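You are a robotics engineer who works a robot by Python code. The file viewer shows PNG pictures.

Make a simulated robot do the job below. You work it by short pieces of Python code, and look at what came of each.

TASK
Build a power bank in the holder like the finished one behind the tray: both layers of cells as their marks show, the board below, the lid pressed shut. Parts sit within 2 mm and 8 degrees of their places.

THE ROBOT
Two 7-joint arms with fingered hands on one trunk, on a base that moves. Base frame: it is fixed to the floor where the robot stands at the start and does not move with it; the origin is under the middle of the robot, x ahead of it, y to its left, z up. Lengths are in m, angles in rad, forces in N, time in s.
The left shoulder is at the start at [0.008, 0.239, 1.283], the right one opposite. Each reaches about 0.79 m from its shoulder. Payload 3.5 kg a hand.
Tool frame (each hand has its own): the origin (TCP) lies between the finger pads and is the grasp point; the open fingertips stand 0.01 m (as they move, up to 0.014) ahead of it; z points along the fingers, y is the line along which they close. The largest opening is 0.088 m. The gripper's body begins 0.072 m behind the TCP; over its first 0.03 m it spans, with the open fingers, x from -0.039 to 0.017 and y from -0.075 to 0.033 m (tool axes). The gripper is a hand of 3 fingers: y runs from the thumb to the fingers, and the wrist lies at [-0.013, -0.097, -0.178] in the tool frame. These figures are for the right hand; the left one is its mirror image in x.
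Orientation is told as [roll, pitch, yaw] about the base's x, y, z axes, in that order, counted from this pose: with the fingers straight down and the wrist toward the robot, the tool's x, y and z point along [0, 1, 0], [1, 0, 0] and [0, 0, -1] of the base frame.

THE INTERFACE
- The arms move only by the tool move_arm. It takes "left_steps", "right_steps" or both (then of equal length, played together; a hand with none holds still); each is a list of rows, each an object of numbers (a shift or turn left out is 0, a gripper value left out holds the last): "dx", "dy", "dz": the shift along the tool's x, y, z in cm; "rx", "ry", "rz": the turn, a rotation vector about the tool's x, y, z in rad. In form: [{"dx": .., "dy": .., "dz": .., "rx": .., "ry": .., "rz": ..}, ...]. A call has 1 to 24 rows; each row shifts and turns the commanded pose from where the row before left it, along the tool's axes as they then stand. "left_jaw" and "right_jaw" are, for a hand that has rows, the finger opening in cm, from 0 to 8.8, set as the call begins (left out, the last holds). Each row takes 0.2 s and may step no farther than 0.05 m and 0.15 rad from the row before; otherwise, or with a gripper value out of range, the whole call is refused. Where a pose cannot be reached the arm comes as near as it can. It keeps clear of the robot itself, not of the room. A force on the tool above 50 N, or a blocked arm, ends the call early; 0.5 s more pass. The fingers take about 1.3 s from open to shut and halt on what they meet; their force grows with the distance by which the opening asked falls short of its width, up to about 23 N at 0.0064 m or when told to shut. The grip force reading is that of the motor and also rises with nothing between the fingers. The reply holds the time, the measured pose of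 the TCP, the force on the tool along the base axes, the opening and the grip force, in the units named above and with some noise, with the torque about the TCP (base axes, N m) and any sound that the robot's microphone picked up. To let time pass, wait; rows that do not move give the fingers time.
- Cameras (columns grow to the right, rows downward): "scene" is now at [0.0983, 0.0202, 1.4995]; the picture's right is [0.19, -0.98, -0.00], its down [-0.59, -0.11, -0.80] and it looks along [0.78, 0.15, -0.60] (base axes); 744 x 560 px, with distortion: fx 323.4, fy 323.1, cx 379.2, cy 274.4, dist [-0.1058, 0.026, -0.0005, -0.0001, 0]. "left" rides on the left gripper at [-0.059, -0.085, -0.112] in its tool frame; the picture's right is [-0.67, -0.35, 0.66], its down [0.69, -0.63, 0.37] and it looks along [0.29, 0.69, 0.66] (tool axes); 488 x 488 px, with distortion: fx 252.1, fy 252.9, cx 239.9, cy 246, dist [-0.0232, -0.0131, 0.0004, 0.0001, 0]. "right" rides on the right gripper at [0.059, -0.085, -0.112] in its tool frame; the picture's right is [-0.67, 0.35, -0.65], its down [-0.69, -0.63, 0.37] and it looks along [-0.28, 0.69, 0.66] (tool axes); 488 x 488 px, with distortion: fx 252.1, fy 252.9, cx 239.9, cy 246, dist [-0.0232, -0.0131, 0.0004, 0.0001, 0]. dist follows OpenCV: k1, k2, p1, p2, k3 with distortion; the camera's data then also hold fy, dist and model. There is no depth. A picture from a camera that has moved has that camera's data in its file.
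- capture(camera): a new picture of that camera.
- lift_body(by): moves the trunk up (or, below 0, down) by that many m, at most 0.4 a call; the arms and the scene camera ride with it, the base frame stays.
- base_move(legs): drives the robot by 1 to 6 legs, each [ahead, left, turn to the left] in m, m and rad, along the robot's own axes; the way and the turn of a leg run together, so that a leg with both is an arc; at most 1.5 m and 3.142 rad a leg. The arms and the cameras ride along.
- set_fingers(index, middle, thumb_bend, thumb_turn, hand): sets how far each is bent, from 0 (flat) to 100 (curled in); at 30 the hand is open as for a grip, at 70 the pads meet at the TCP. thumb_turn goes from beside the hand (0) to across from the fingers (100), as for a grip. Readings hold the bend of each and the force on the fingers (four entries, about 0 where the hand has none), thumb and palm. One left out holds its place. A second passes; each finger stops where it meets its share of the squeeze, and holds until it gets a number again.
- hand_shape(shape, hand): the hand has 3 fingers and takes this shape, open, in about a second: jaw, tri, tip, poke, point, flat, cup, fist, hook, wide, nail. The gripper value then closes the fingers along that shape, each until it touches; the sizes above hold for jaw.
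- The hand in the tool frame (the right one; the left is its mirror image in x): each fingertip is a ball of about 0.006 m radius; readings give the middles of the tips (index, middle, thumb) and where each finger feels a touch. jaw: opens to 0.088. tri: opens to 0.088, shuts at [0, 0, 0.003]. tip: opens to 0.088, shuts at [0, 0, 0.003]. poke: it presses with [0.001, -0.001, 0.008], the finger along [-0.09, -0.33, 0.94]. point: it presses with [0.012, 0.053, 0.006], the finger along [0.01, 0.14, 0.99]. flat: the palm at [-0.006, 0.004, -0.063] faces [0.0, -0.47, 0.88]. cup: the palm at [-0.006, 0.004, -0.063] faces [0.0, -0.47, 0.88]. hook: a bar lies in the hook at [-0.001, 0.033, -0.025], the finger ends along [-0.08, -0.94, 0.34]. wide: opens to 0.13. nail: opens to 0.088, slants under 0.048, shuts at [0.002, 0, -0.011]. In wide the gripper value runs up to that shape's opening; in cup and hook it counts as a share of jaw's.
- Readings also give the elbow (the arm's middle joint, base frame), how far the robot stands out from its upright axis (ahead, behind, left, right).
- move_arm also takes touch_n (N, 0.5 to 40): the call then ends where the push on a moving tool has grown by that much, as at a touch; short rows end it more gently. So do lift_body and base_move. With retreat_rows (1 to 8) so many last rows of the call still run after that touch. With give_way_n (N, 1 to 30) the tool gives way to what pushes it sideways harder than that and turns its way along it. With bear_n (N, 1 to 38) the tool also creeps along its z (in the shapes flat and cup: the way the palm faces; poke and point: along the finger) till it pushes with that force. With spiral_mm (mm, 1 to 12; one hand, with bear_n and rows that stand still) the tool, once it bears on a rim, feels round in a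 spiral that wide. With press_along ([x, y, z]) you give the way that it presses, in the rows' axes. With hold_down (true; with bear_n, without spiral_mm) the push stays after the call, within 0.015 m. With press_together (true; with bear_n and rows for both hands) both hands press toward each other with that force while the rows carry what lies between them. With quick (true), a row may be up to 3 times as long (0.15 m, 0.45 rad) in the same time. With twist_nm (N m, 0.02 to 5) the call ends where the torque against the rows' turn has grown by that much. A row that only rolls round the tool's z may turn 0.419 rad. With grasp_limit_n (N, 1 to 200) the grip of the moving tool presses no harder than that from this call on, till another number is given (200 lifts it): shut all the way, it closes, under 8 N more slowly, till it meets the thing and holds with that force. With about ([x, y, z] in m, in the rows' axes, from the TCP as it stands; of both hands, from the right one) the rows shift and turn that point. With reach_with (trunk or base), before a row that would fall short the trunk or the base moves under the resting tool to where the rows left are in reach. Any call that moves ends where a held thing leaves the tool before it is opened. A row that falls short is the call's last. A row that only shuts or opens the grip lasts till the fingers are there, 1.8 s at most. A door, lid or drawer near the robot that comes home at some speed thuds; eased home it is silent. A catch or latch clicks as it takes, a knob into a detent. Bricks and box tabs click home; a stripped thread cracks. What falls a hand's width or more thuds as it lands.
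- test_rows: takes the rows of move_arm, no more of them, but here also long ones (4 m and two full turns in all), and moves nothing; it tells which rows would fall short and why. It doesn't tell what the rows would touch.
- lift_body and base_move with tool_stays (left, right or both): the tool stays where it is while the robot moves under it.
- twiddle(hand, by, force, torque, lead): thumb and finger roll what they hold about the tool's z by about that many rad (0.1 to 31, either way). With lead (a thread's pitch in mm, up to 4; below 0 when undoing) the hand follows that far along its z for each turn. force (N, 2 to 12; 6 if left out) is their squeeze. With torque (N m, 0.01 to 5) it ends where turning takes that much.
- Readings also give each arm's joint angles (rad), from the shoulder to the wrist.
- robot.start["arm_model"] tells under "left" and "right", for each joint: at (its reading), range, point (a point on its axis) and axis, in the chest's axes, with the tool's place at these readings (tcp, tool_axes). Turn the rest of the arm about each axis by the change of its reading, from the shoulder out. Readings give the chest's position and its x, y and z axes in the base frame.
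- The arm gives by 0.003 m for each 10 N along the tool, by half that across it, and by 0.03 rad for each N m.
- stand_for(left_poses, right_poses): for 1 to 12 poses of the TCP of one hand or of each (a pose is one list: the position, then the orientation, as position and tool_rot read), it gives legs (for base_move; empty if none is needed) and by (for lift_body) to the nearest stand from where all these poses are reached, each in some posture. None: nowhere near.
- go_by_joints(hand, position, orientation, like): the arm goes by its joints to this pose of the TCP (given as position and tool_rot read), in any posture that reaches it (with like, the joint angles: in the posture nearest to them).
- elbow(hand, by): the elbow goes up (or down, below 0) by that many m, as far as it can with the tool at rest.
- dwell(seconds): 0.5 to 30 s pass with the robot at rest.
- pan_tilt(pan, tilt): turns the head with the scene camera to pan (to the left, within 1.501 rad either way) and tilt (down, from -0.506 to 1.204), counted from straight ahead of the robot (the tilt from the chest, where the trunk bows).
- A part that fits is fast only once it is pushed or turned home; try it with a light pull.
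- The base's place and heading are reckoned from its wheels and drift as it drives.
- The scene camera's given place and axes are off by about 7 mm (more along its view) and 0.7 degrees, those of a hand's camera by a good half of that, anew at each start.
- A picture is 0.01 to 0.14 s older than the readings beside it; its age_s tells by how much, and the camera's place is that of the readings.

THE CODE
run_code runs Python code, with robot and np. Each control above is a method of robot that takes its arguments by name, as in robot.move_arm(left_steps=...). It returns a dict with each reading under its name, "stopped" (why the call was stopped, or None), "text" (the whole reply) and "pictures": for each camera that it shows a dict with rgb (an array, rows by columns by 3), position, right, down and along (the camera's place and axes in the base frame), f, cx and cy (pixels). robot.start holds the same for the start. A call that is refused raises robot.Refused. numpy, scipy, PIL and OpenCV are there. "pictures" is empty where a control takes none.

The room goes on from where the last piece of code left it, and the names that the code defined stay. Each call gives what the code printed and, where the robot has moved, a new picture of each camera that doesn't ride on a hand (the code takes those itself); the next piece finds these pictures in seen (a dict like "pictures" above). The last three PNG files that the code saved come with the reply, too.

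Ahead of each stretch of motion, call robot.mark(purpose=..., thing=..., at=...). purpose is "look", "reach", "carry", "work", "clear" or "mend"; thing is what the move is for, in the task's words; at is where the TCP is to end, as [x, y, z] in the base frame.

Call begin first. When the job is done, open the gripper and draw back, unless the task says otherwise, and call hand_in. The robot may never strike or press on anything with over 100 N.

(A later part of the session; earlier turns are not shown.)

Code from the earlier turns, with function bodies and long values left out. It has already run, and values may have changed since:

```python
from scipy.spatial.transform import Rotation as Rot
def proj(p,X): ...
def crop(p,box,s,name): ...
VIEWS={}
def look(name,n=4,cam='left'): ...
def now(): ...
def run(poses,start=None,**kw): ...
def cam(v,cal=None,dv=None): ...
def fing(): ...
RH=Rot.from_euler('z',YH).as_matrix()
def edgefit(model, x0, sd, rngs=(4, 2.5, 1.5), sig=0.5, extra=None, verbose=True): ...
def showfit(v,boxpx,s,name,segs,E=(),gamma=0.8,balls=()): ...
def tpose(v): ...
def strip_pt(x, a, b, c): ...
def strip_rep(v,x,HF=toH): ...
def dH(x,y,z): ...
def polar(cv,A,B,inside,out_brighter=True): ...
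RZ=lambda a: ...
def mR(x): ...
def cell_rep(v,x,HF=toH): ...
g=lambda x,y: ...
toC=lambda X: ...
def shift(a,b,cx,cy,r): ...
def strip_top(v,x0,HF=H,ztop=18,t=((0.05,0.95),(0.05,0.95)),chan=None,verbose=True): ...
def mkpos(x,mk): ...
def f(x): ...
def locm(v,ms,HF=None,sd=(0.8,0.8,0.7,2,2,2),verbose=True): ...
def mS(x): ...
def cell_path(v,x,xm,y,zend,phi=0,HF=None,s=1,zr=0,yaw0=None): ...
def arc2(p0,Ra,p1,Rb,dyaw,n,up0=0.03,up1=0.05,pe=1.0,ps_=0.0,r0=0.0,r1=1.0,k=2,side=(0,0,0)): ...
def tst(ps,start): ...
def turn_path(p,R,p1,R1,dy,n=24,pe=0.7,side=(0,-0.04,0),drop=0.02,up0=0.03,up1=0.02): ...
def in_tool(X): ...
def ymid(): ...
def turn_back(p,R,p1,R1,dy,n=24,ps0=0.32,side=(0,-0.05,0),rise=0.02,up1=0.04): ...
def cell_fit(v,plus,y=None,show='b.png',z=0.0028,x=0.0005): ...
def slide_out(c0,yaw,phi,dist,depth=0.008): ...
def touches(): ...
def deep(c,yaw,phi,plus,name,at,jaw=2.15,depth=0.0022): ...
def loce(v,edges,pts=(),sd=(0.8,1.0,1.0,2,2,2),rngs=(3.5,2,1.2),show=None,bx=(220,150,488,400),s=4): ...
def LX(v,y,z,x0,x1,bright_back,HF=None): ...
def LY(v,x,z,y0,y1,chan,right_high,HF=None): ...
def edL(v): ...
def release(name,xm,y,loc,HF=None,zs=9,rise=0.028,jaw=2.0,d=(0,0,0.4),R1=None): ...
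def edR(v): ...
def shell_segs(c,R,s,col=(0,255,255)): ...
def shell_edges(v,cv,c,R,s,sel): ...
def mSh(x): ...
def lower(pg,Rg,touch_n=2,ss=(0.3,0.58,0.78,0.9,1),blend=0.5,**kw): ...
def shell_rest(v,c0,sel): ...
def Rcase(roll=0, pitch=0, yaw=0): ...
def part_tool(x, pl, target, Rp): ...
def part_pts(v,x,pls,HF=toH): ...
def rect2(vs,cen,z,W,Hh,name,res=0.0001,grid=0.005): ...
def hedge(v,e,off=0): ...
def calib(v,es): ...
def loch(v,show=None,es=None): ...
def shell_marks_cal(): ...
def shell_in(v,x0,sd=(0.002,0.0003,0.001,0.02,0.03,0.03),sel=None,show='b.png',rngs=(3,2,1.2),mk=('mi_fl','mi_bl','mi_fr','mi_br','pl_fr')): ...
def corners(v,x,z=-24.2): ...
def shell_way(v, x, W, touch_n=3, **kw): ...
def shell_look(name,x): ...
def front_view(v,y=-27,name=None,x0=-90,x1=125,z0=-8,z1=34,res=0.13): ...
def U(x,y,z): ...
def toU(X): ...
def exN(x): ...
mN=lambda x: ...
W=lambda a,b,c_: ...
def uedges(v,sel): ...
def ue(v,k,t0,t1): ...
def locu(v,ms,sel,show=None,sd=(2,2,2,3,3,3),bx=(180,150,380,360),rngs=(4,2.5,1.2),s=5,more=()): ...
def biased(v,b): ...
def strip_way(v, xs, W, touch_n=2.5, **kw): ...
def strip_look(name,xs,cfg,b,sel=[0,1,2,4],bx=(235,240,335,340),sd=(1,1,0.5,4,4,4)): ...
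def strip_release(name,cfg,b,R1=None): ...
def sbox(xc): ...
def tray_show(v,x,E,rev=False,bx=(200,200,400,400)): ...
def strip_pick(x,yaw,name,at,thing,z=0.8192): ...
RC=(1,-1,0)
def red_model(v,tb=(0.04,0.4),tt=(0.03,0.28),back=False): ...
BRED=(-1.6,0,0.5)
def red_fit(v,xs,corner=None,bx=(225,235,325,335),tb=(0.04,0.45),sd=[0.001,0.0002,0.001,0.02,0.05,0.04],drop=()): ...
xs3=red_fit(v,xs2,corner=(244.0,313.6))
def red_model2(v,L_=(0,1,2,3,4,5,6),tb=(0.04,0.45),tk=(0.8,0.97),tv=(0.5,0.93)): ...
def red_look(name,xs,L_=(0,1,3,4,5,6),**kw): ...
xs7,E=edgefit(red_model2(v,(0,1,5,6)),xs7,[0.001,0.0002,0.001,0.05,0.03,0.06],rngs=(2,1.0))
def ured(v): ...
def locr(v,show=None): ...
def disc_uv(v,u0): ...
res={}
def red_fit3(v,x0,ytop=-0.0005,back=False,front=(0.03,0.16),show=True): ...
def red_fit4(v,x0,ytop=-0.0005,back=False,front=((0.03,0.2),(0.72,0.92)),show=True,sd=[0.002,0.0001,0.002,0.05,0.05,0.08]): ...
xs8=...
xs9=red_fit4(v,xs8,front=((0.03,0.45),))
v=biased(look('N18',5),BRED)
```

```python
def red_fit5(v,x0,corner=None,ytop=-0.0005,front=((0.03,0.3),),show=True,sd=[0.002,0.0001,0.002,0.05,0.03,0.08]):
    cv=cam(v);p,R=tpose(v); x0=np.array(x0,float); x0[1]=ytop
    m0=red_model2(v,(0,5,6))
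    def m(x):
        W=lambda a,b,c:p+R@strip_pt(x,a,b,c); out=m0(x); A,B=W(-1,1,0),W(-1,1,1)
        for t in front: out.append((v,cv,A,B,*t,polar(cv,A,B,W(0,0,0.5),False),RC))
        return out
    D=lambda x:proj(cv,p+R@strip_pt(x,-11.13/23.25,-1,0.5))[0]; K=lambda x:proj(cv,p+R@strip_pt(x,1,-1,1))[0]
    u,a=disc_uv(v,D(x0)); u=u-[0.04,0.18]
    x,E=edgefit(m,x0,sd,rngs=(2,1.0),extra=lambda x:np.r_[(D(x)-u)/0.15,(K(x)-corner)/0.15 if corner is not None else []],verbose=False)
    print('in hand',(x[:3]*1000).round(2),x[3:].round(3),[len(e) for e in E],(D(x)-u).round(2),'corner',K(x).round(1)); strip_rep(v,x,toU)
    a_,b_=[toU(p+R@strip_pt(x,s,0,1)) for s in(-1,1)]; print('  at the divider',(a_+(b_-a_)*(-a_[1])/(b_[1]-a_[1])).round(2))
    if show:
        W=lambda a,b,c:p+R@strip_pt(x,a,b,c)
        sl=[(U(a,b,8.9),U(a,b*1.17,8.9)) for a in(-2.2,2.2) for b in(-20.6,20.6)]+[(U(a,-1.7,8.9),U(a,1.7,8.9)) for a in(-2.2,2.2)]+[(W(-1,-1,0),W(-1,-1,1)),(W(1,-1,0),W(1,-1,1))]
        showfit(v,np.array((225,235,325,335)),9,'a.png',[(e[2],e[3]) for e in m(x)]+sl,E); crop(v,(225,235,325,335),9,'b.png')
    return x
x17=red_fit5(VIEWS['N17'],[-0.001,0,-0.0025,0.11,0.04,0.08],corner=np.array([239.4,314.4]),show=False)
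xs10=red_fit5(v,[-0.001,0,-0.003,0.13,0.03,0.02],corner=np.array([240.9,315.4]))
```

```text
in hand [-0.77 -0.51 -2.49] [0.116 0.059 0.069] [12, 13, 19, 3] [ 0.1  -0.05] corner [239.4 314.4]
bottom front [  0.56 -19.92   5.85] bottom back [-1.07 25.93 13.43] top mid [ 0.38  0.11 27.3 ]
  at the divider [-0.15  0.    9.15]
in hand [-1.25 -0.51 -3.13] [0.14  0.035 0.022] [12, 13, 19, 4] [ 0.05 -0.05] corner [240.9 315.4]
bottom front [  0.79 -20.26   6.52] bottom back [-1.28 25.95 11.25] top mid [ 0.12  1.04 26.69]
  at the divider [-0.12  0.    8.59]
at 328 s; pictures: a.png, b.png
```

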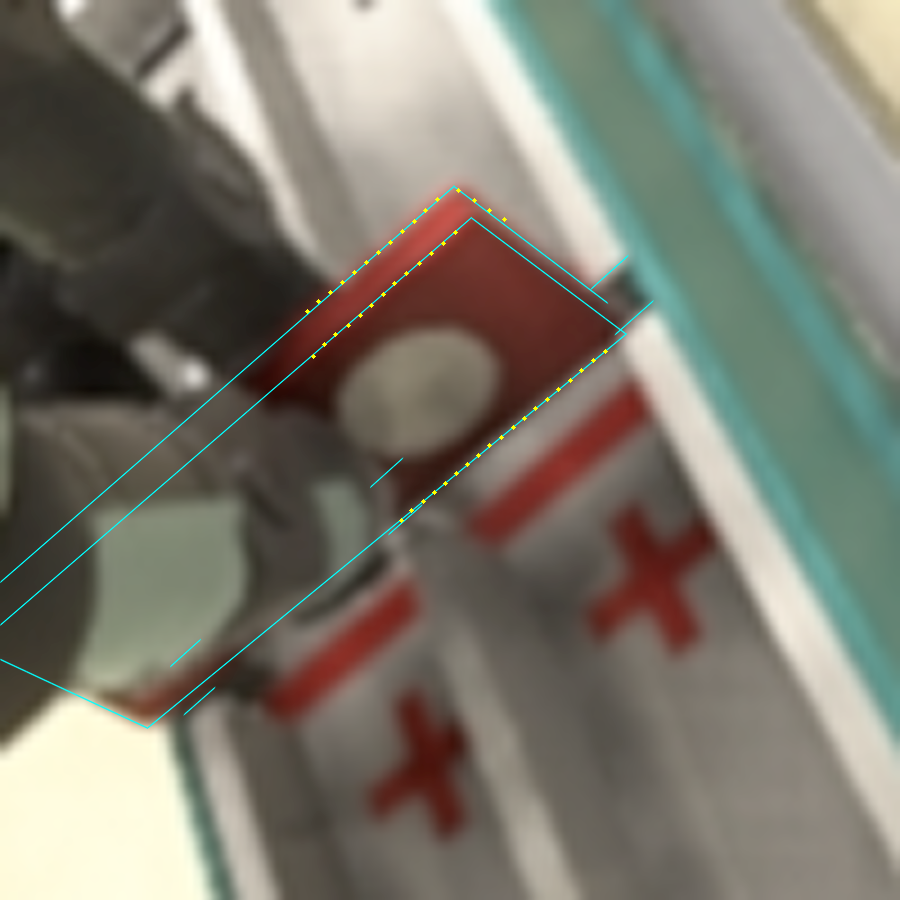

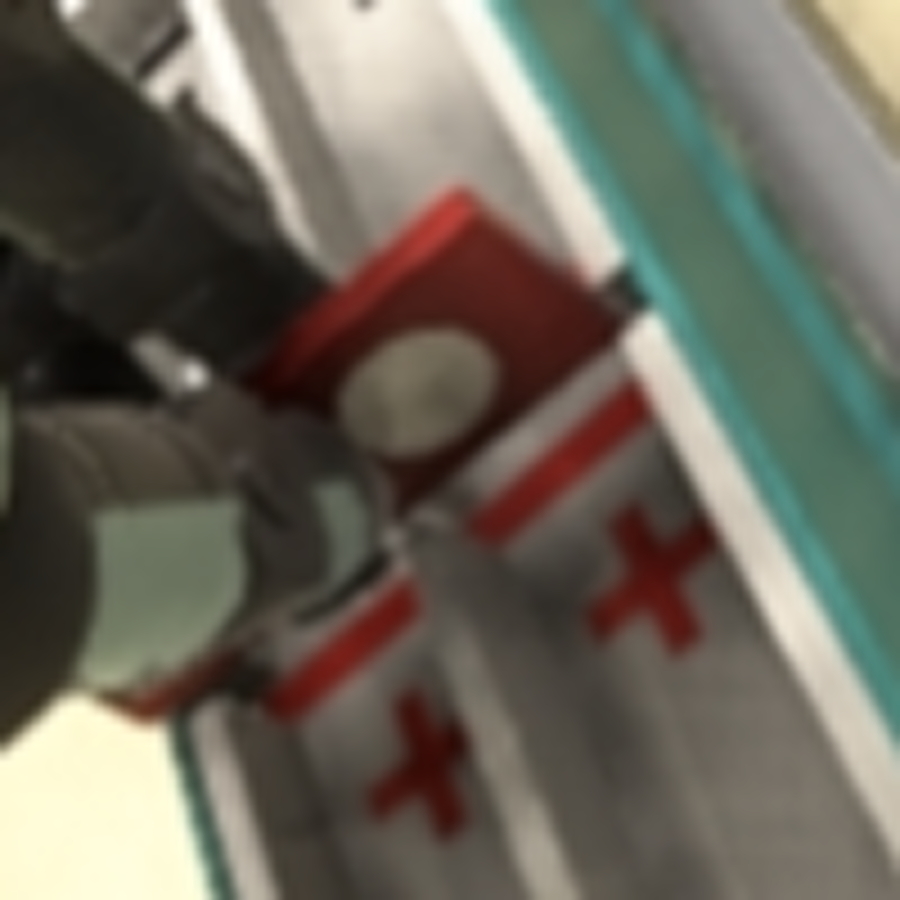

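```python
p,R=now()
run([(p+dH(0.05,0.2,0),RZ(-0.025)@R),(p+dH(0.1,0.2,0),RZ(-0.055)@R)],(p,R)); fing()
v=biased(look('N19',5),BRED); locr(v); xs11=red_fit5(v,xs10)
```

```text
t 328.7 stop: None p [0.3774 0.6449 0.8566] rpy [ 0.0718 -0.1247 -0.0874] F [-0.9, 0.7, 0.0] M [-0.03, 0.02, 0.05] w 0.0001 g 12.0 elb [-0.0196, 0.6491, 0.9561]
   > left_touch: [[-0.0057, 0.0023, 0.0036], [0.0094, 0.0015, 0.0036], [-0.0017, -0.0022, 0.0024]]
tips [[-0.006, 0.0048, 0.004], [0.0094, 0.0055, 0.0024], [-0.0007, -0.006, 0.0026]] ff [7.3, 3.9, 0.0, 0.0, 11.7, 0.0] q [0.476, 0.675, -0.546, 2.033, 1.124, -1.3, 0.325]
dv [ 0.32  0.33 -0.68] [-2.1  1.5  0. ] [70, 27, 60, 28, 10, 7, 2, 2, 8, 2, 2, 8, 2, 2, 2, 8, 2, 2, 7, 2, 2, 2, 2, 56]
in hand [-1.21 -0.51 -3.31] [ 0.157  0.08  -0.011] [12, 14, 19, 4] [ 0.08 -0.12] corner [239.4 316.9]
bottom front [  0.14 -19.55   6.38] bottom back [-0.76 26.43 13.26] top mid [ 0.31  0.8  27.52]
  at the divider [-0.24  0.    9.31]
at 329 s; pictures: scene, a.png, b.png
```

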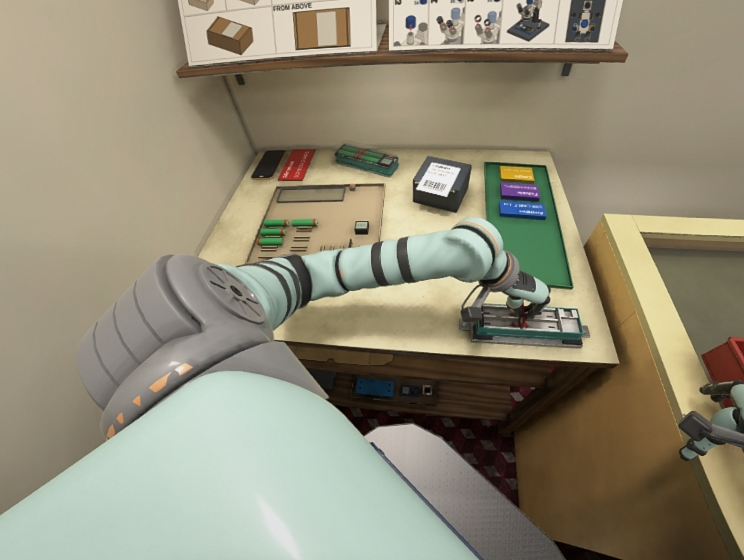

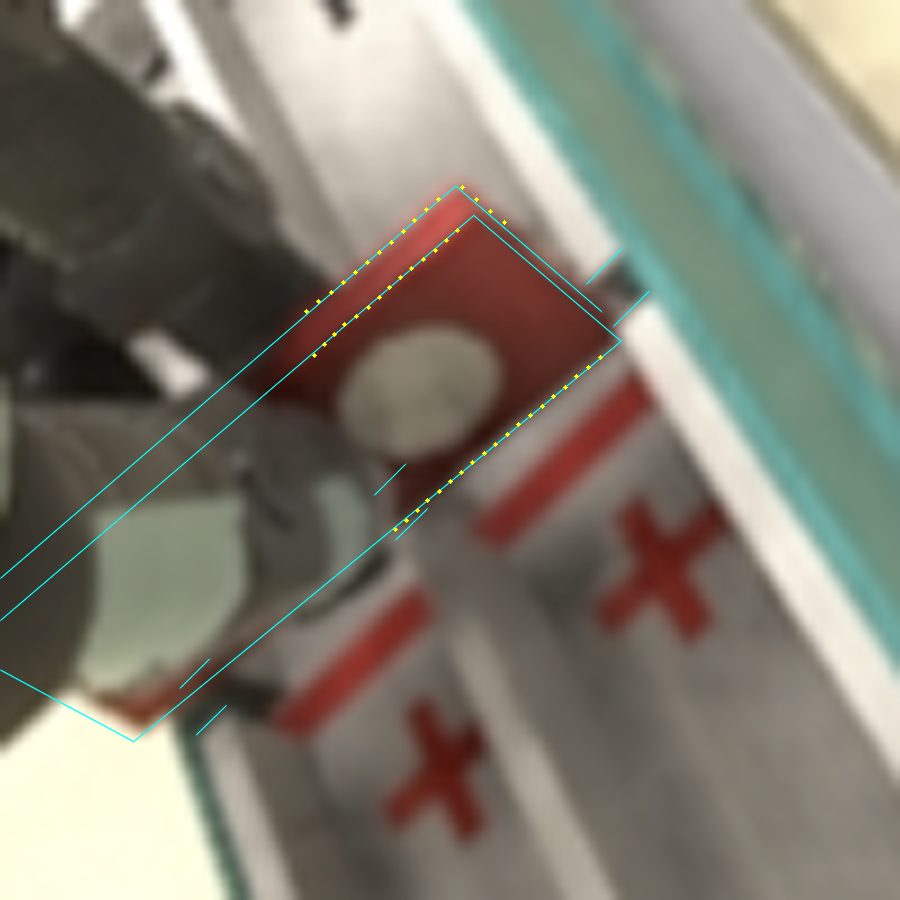

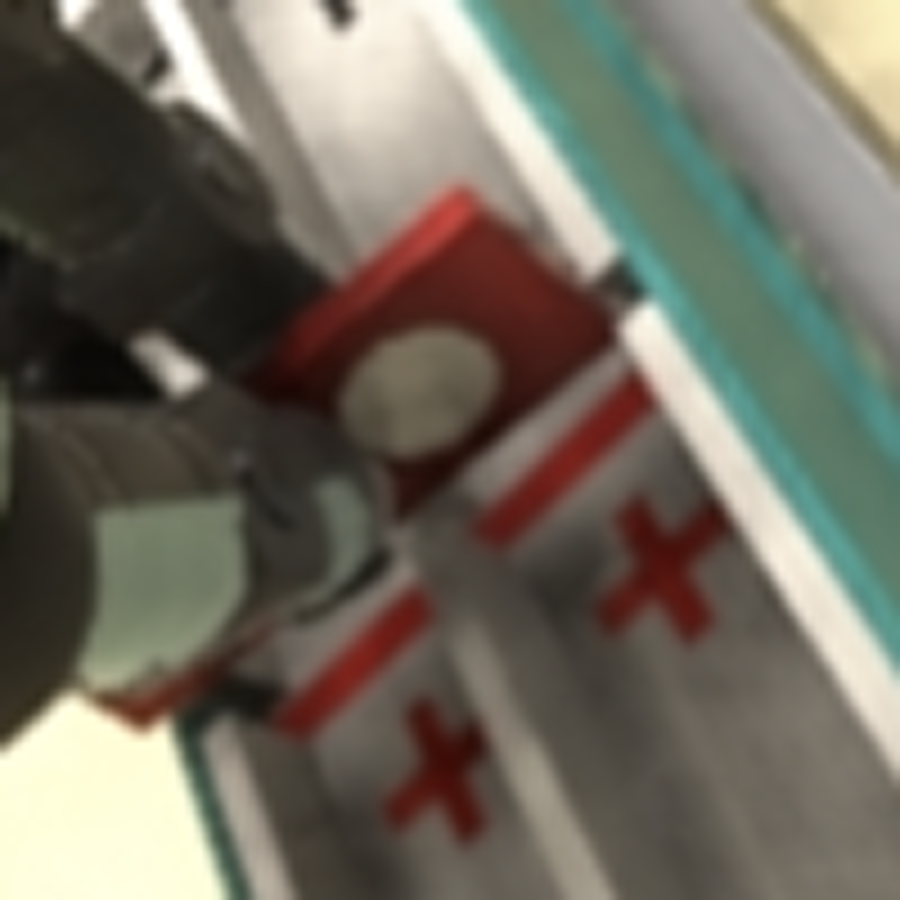

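```python
xs11=red_fit5(v,xs10,corner=np.array([240.3,316.1]),show=False)
p,R=now()
run([(p+dH(0,-0.9,-0.2),R),(p+dH(0,-1.9,-0.4),R),(p+dH(0,-2.9,-0.6),R)],(p,R),touch_n=2); fing()
v=biased(look('N20',5),BRED); locr(v); xs12=red_fit5(v,xs11)
```

```text
in hand [-1.12 -0.51 -3.24] [0.154 0.049 0.013] [12, 13, 19, 4] [ 0.15 -0.16] corner [240.3 316.1]
bottom front [ -0.37 -20.07   6.93] bottom back [-0.08 26.1  12.44] top mid [ 0.32  0.89 27.45]
  at the divider [-0.24  0.    9.33]
t 329.6 stop: stopped in row 2 (left hand): the force on the tool changed by as much as was asked; the commanded pose now lies on the row's line, as far along as the tool got p [0.3782 0.645  0.8555] rpy [ 0.0712 -0.1264 -0.0859] F [0.4, 2.3, 0.4] M [0.01, 0.01, 0.02] w 0.0005 g 11.8 elb [-0.0196, 0.6491, 0.9561]
   > left_touch: [[-0.0063, 0.0019, 0.0028], [0.009, 0.0017, 0.0022], [-0.0005, -0.0019, 0.0013]]
   > stopped in row 2 (left hand): the force on the tool changed by as much as was asked; the commanded pose now lies on the row's line, as far along as the tool got
tips [[-0.0058, 0.0048, 0.0033], [0.0093, 0.0049, 0.0034], [-0.0007, -0.006, 0.0026]] ff [7.6, 3.7, 0.0, 0.0, 11.3, 0.1] q [0.476, 0.674, -0.546, 2.033, 1.122, -1.299, 0.323]
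dv [-0.53  0.21 -0.43] [-1.6  2.5 -1.6] [70, 27, 60, 28, 10, 7, 2, 2, 8, 2, 2, 8, 2, 2, 2, 8, 2, 2, 7, 2, 2, 2, 2, 57]
in hand [-0.79 -0.51 -3.13] [ 0.145  0.078 -0.034] [12, 14, 19, 3] [ 0.01 -0.3 ] corner [239.5 317.7]
bottom front [  0.83 -19.15   5.47] bottom back [-1.12 26.82 12.2 ] top mid [ 0.25  1.26 26.54]
  at the divider [0.02 0.   8.27]
at 330 s; pictures: scene, a.png, b.png
```

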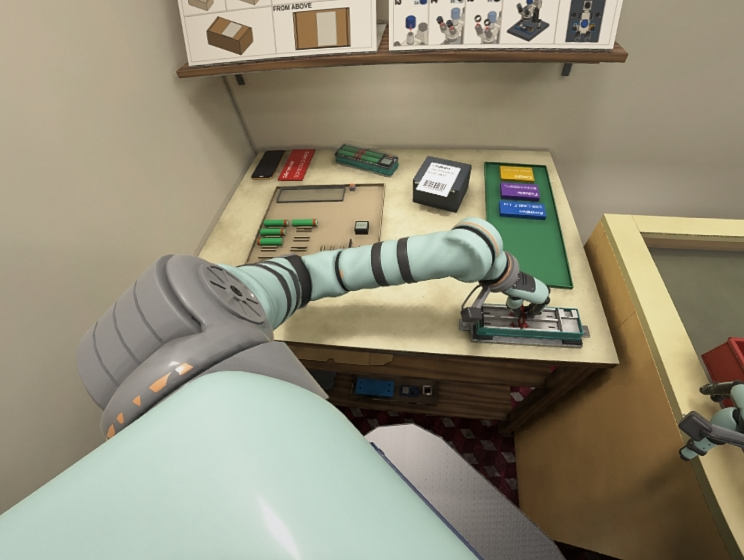

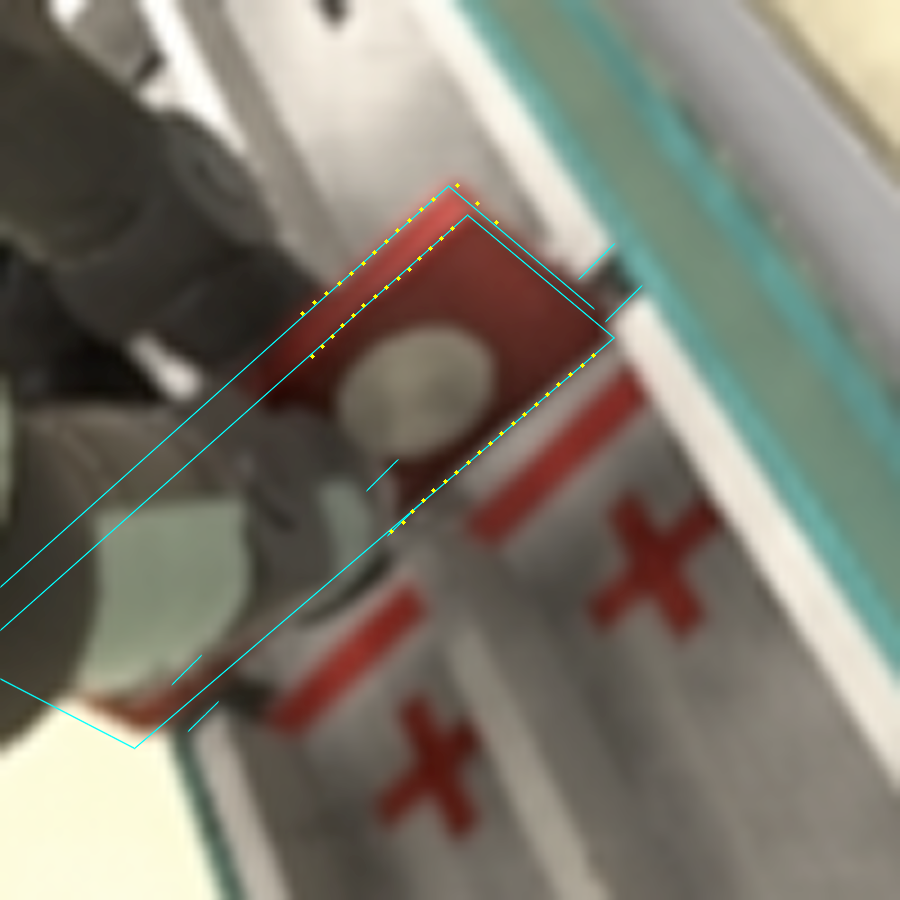

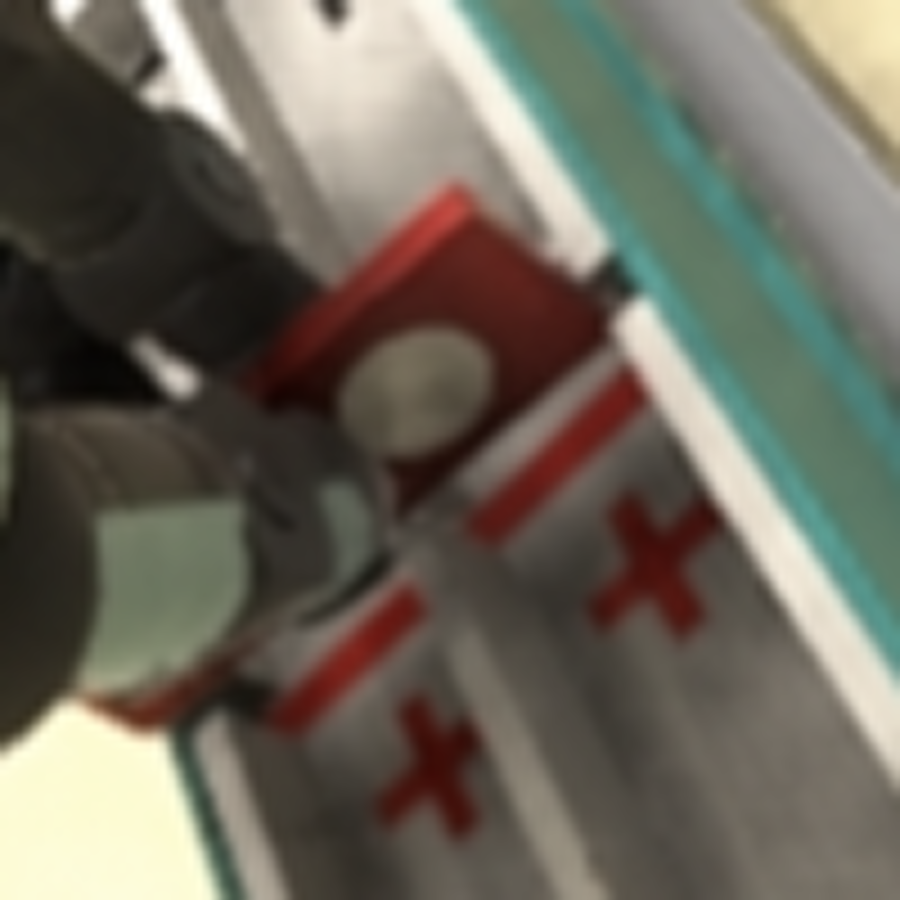

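```python
xs12=red_fit5(v,xs11,corner=np.array([240.5,316.4]),show=False)
p,R=now()
run([(p+dH(-0.1,1.3,0),R),(p+dH(-0.25,1.4,0),RZ(-0.03)@R)],(p,R)); fing()
v=biased(look('N21',5),BRED); locr(v); xs13=red_fit5(v,xs12); showfit(v,np.array((230,300,255,325)),30,'c.png',[],gamma=0.8);
```

```text
in hand [-0.78 -0.51 -3.14] [0.141 0.041 0.001] [12, 13, 19, 4] [ 0.13 -0.43] corner [240.5 316.4]
bottom front [  0.08 -19.88   6.23] bottom back [-0.17 26.34 11.31] top mid [ 0.26  1.27 26.56]
  at the divider [-0.03  0.    8.41]
t 330.5 stop: None p [0.3771 0.6461 0.8552] rpy [ 0.0692 -0.1252 -0.114 ] F [0.8, 0.5, 0.3] M [-0.01, 0.02, -0.02] w 0.0005 g 12.8 elb [-0.0227, 0.6505, 0.9574]
   > left_touch: [[-0.0067, 0.0023, 0.0029], [0.0091, 0.0002, 0.0026], [-0.0008, -0.0023, 0.0024]]
tips [[-0.0064, 0.0048, 0.0036], [0.0093, 0.0049, 0.0034], [-0.0007, -0.006, 0.0026]] ff [7.6, 3.5, 0.1, 0.0, 11.2, 0.0] q [0.483, 0.686, -0.548, 2.019, 1.155, -1.283, 0.283]
dv [ 0.27  0.75 -0.16] [-1.3  2.4 -0.5] [69, 27, 60, 28, 10, 7, 2, 2, 8, 2, 2, 8, 2, 2, 2, 8, 2, 2, 7, 2, 2, 2, 2, 58]
in hand [-0.82 -0.51 -2.94] [ 0.139  0.068 -0.055] [12, 14, 19, 3] [ 0.02 -0.42] corner [240.4 318.1]
bottom front [  0.41 -17.83   5.47] bottom back [-1.23 28.23 11.6 ] top mid [-0.15  2.85 26.28]
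  at the divider [-0.22  0.    7.84]
at 330 s; pictures: scene, a.png, b.png, c.png
```

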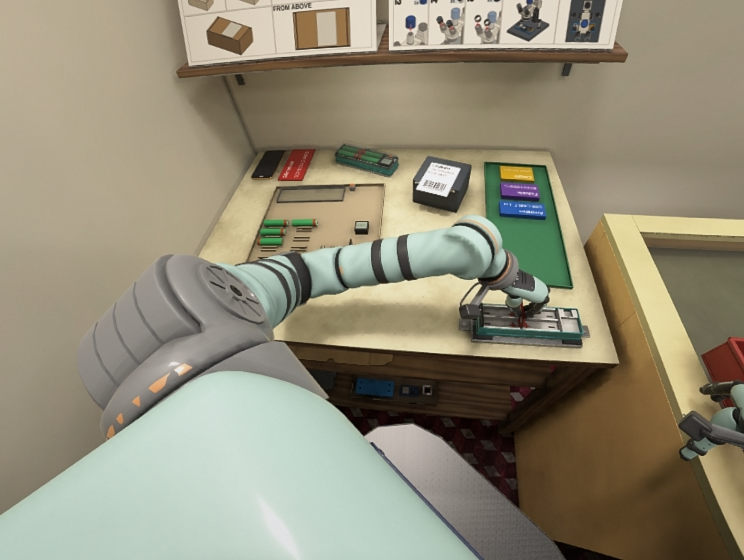

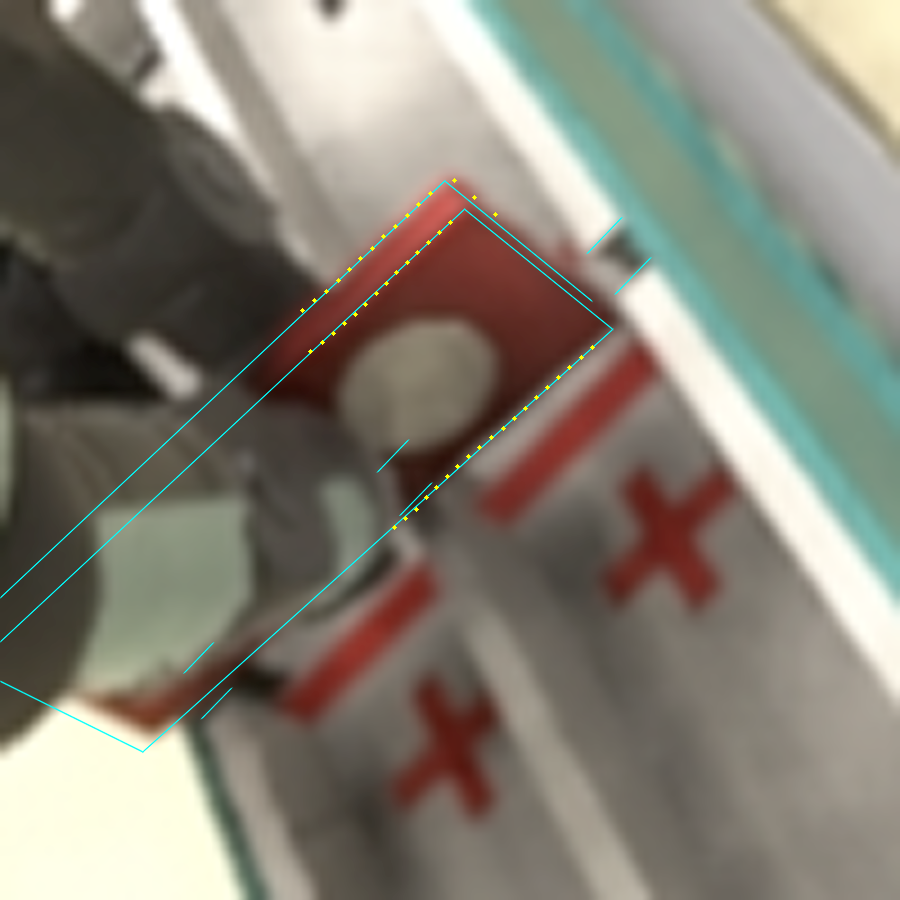

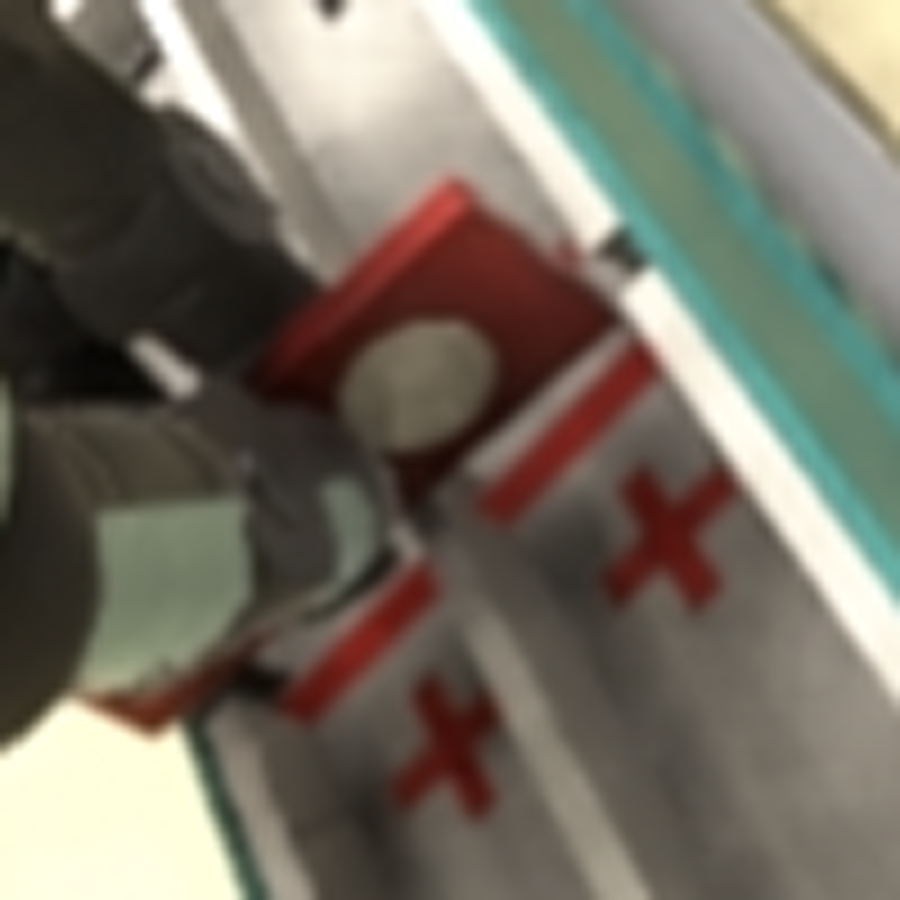

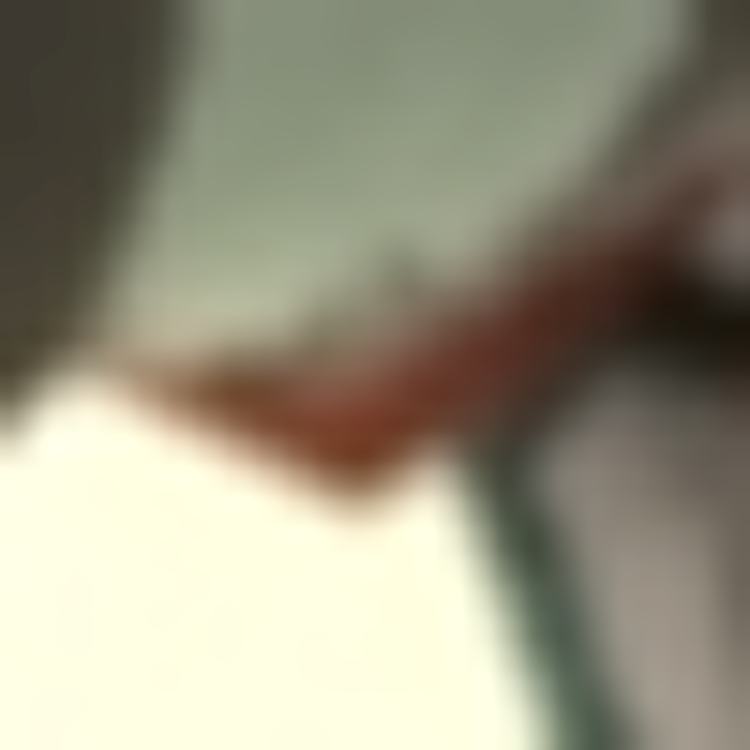

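```python
p,R=now()
Rr=Rot.from_rotvec(RH[:,0]*0.012).as_matrix()
run([(p+dH(0,-0.3,0.5),Rr@RZ(-0.008)@R),(p+dH(0,-0.5,0.5),Rr@RZ(-0.03)@R)],(p,R)); fing()
v=biased(look('N22',5),BRED); locr(v); xs14=red_fit5(v,xs12); showfit(v,np.array((230,300,255,325)),30,'c.png',[],gamma=0.8);
```

```text
t 331.4 stop: None p [0.3763 0.6444 0.8565] rpy [ 0.0805 -0.122  -0.1476] F [-0.5, 0.5, 0.1] M [0.01, -0.04, -0.01] w 0.0005 g 12.3 elb [-0.0193, 0.6544, 0.9607]
   > left_touch: [[-0.006, 0.0024, 0.0033], [0.0086, 0.0007, 0.0027], [-0.0009, -0.0019, 0.0016]]
tips [[-0.0064, 0.0048, 0.0036], [0.0093, 0.0049, 0.0034], [-0.0007, -0.006, 0.0026]] ff [7.6, 3.5, 0.1, 0.0, 11.0, 0.0] q [0.49, 0.695, -0.555, 2.018, 1.176, -1.278, 0.248]
dv [ 0.35  1.43 -1.  ] [-1.4  2.  -0.8] [68, 26, 59, 24, 10, 7, 2, 2, 8, 2, 2, 8, 2, 2, 2, 7, 2, 2, 7, 2, 2, 2, 2, 58]
in hand [-1.2  -0.5  -2.74] [ 0.131  0.041 -0.042] [12, 14, 18, 3] [0.01 0.01] corner [241.9 317.1]
bottom front [ -1.1  -19.64   6.07] bottom back [-0.59 26.54 11.48] top mid [-0.75  1.37 26.55]
  at the divider [-0.88  0.    8.37]
at 331 s; pictures: scene, a.png, b.png, c.png
```

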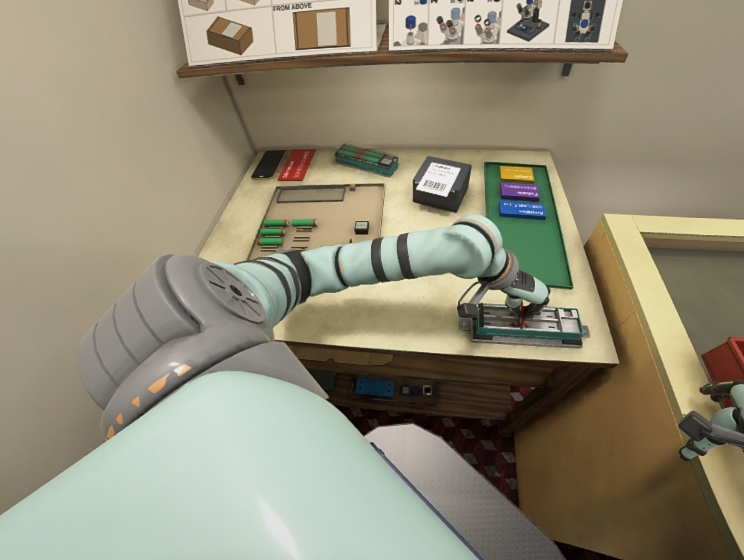

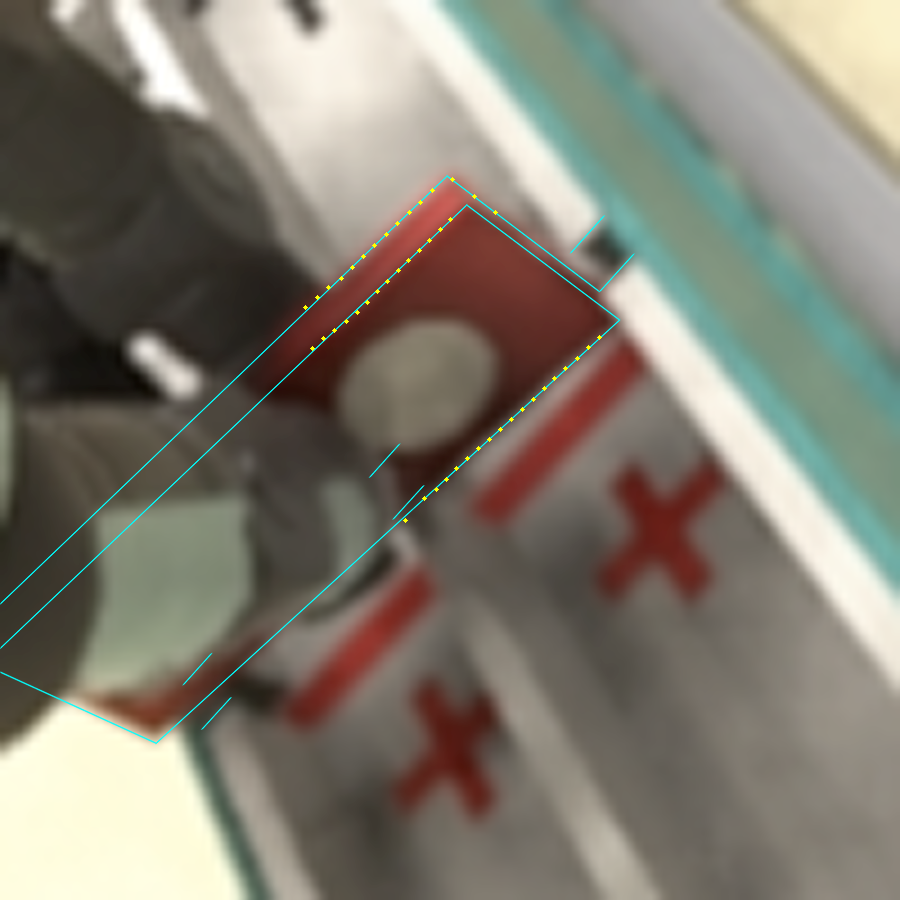

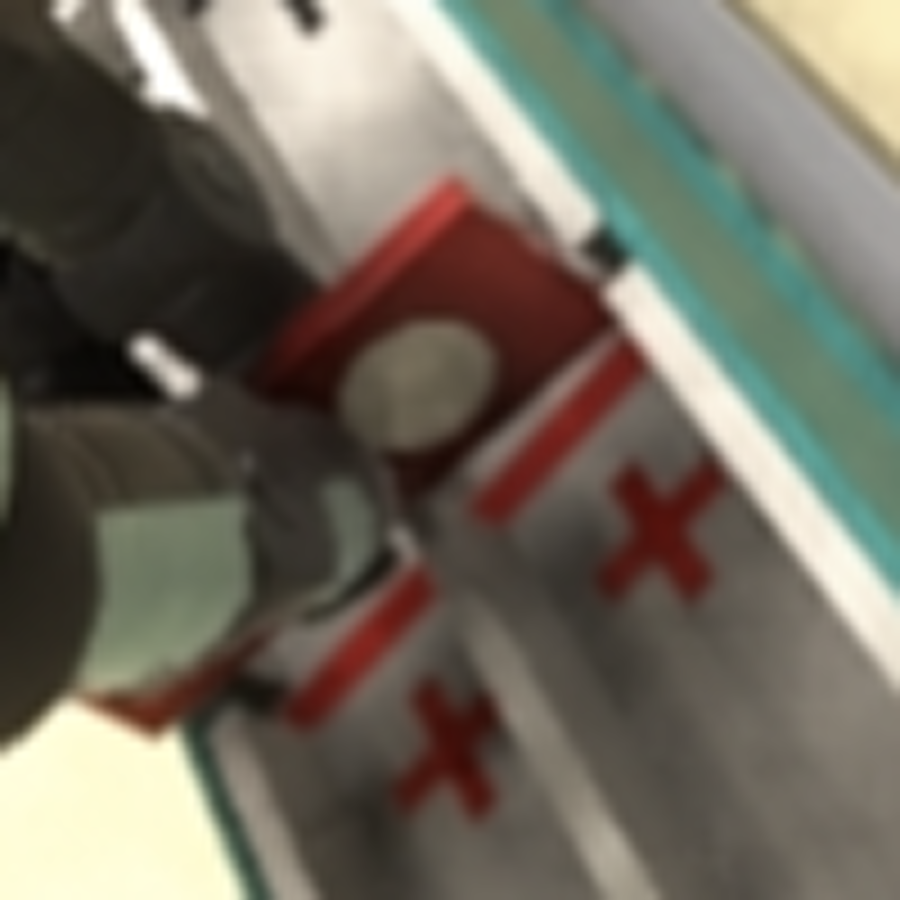

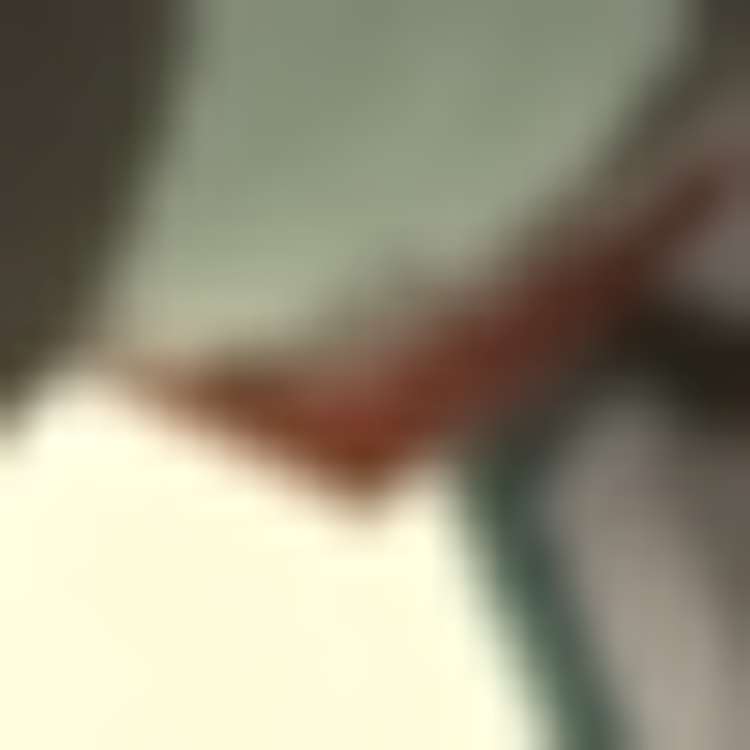

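```python
p,R=now()
run([(p+dH(0.25,-0.7,0),R),(p+dH(0.3,-1.7,-0.1),R),(p+dH(0.3,-2.7,-0.2),R),(p+dH(0.3,-3.6,-0.3),R)],(p,R),touch_n=2); fing()
v=biased(look('N23',5),BRED); locr(v); xs15=red_fit5(v,xs14,corner=np.array([241.6,317.0]))
```

```text
t 332.4 stop: None p [0.3767 0.6409 0.8556] rpy [ 0.0831 -0.1217 -0.1468] F [0.6, 0.8, 0.4] M [-0.01, 0.02, 0.03] w 0.0006 g 11.9 elb [-0.0207, 0.655, 0.9563]
   > left_touch: [[-0.0064, 0.0024, 0.0031], [0.0092, 0.0013, 0.0028], [0.0004, -0.0021, 0.0021]]
tips [[-0.0059, 0.0053, 0.0031], [0.0093, 0.0049, 0.0034], [0.0006, -0.0055, 0.0013]] ff [7.5, 3.7, 0.1, 0.1, 11.1, 0.0] q [0.49, 0.691, -0.559, 2.028, 1.166, -1.285, 0.262]
dv [0.46 1.29 0.52] [-1.8  1.  -1.4] [68, 26, 60, 21, 10, 7, 2, 2, 8, 2, 2, 8, 2, 2, 2, 7, 2, 2, 7, 2, 2, 1, 2, 57]
in hand [-0.8  -0.5  -2.55] [ 0.129  0.037 -0.026] [12, 13, 18, 3] [0.1  0.03] corner [241.6 317. ]
bottom front [ -0.5  -22.87   6.49] bottom back [ 0.74 23.3  11.85] top mid [ 0.14 -1.85 26.95]
  at the divider [0.11 0.   9.14]
at 332 s; pictures: scene, a.png, b.png
```

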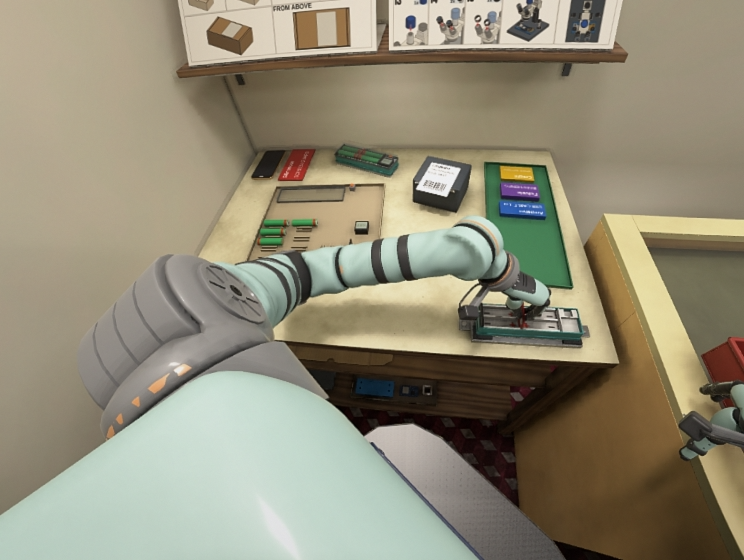

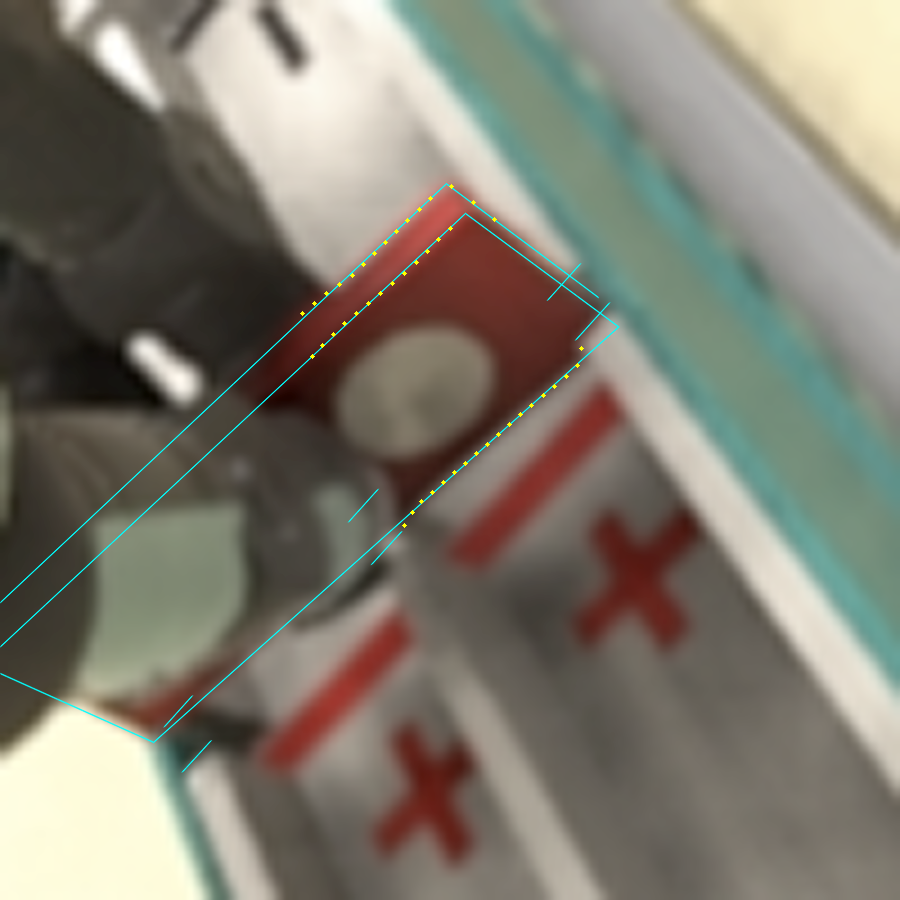

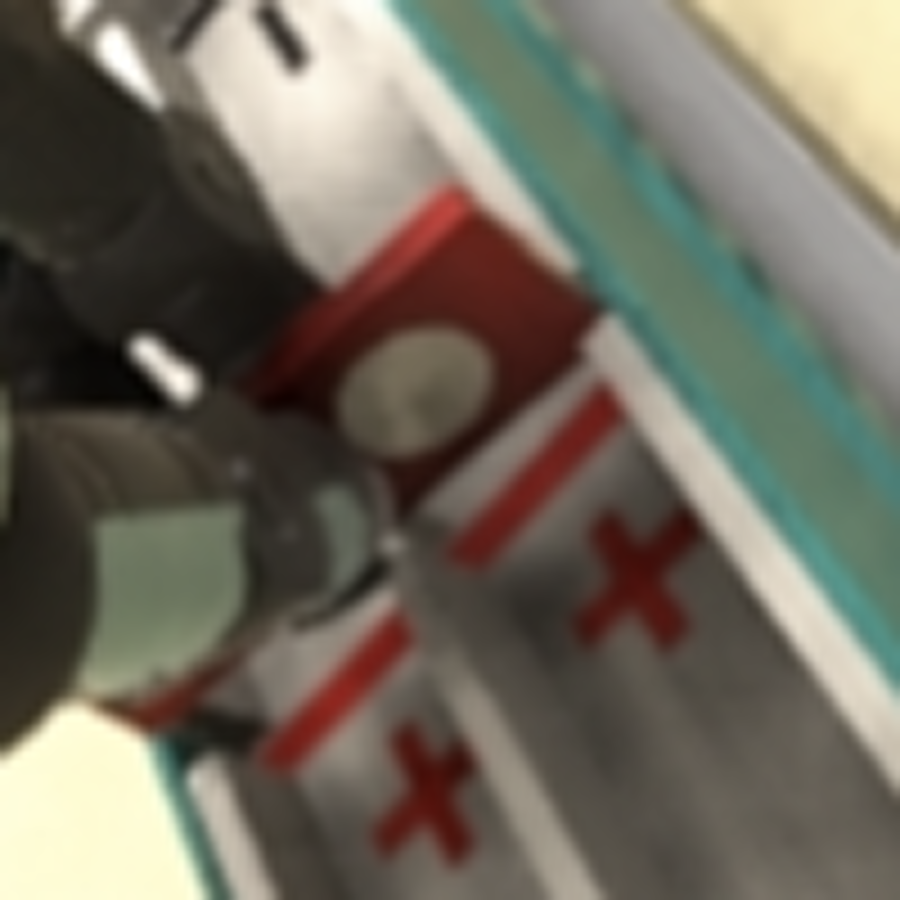

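```python
xs15=red_fit5(v,xs14,corner=np.array([241.2,316.3]),show=False)
strip_way(v,xs15,[(1,-0.3,23.3,11.6,0.11),(1,-0.45,23.2,10.8,0.1),(1,-0.45,23.1,9.9,0.085)],touch_n=2)
v=biased(look('N24',5),BRED); locr(v); xs16=red_fit5(v,xs15,sd=[0.001,0.0001,0.001,0.03,0.01,0.05])
```

```text
in hand [-0.94 -0.5  -2.86] [ 0.129  0.035 -0.008] [12, 13, 18, 3] [0.05 0.  ] corner [241.2 316.3]
bottom front [ -0.98 -23.02   6.79] bottom back [ 1.11 23.13 12.14] top mid [ 0.1  -2.01 27.25]
  at the divider [0.06 0.   9.46]
t 333.5 stop: None p [0.3775 0.642  0.854 ] rpy [ 0.0543 -0.1342 -0.0968] F [0.0, 0.2, 0.0] M [-0.01, 0.03, -0.02] w 0.0006 g 12.0 elb [-0.0222, 0.6496, 0.9567]
   > left_touch: [[-0.0062, 0.0021, 0.0023], [0.0085, 0.0002, 0.0031], [-0.0001, -0.002, 0.002]]
tips [[-0.0059, 0.0053, 0.0031], [0.0093, 0.0049, 0.0034], [0.0006, -0.0055, 0.0013]] ff [7.3, 3.8, 0.1, 0.1, 11.2, 0.1] q [0.471, 0.682, -0.546, 2.03, 1.143, -1.274, 0.302]
dv [-0.85  0.37 -0.11] [-1.8  1.  -1.2] [69, 27, 59, 25, 10, 7, 2, 2, 8, 2, 2, 8, 2, 2, 2, 7, 2, 2, 7, 2, 2, 1, 2, 57]
in hand [-0.81 -0.51 -2.69] [ 0.128  0.038 -0.012] [12, 13, 17, 3] [ 0.04 -0.07] corner [241.2 316.6]
bottom front [ -0.27 -23.1    5.  ] bottom back [-0.58 23.21  9.14] top mid [-0.54 -1.54 24.9 ]
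  at the divider [-0.42  0.    7.06]
at 334 s; pictures: scene, a.png, b.png
```

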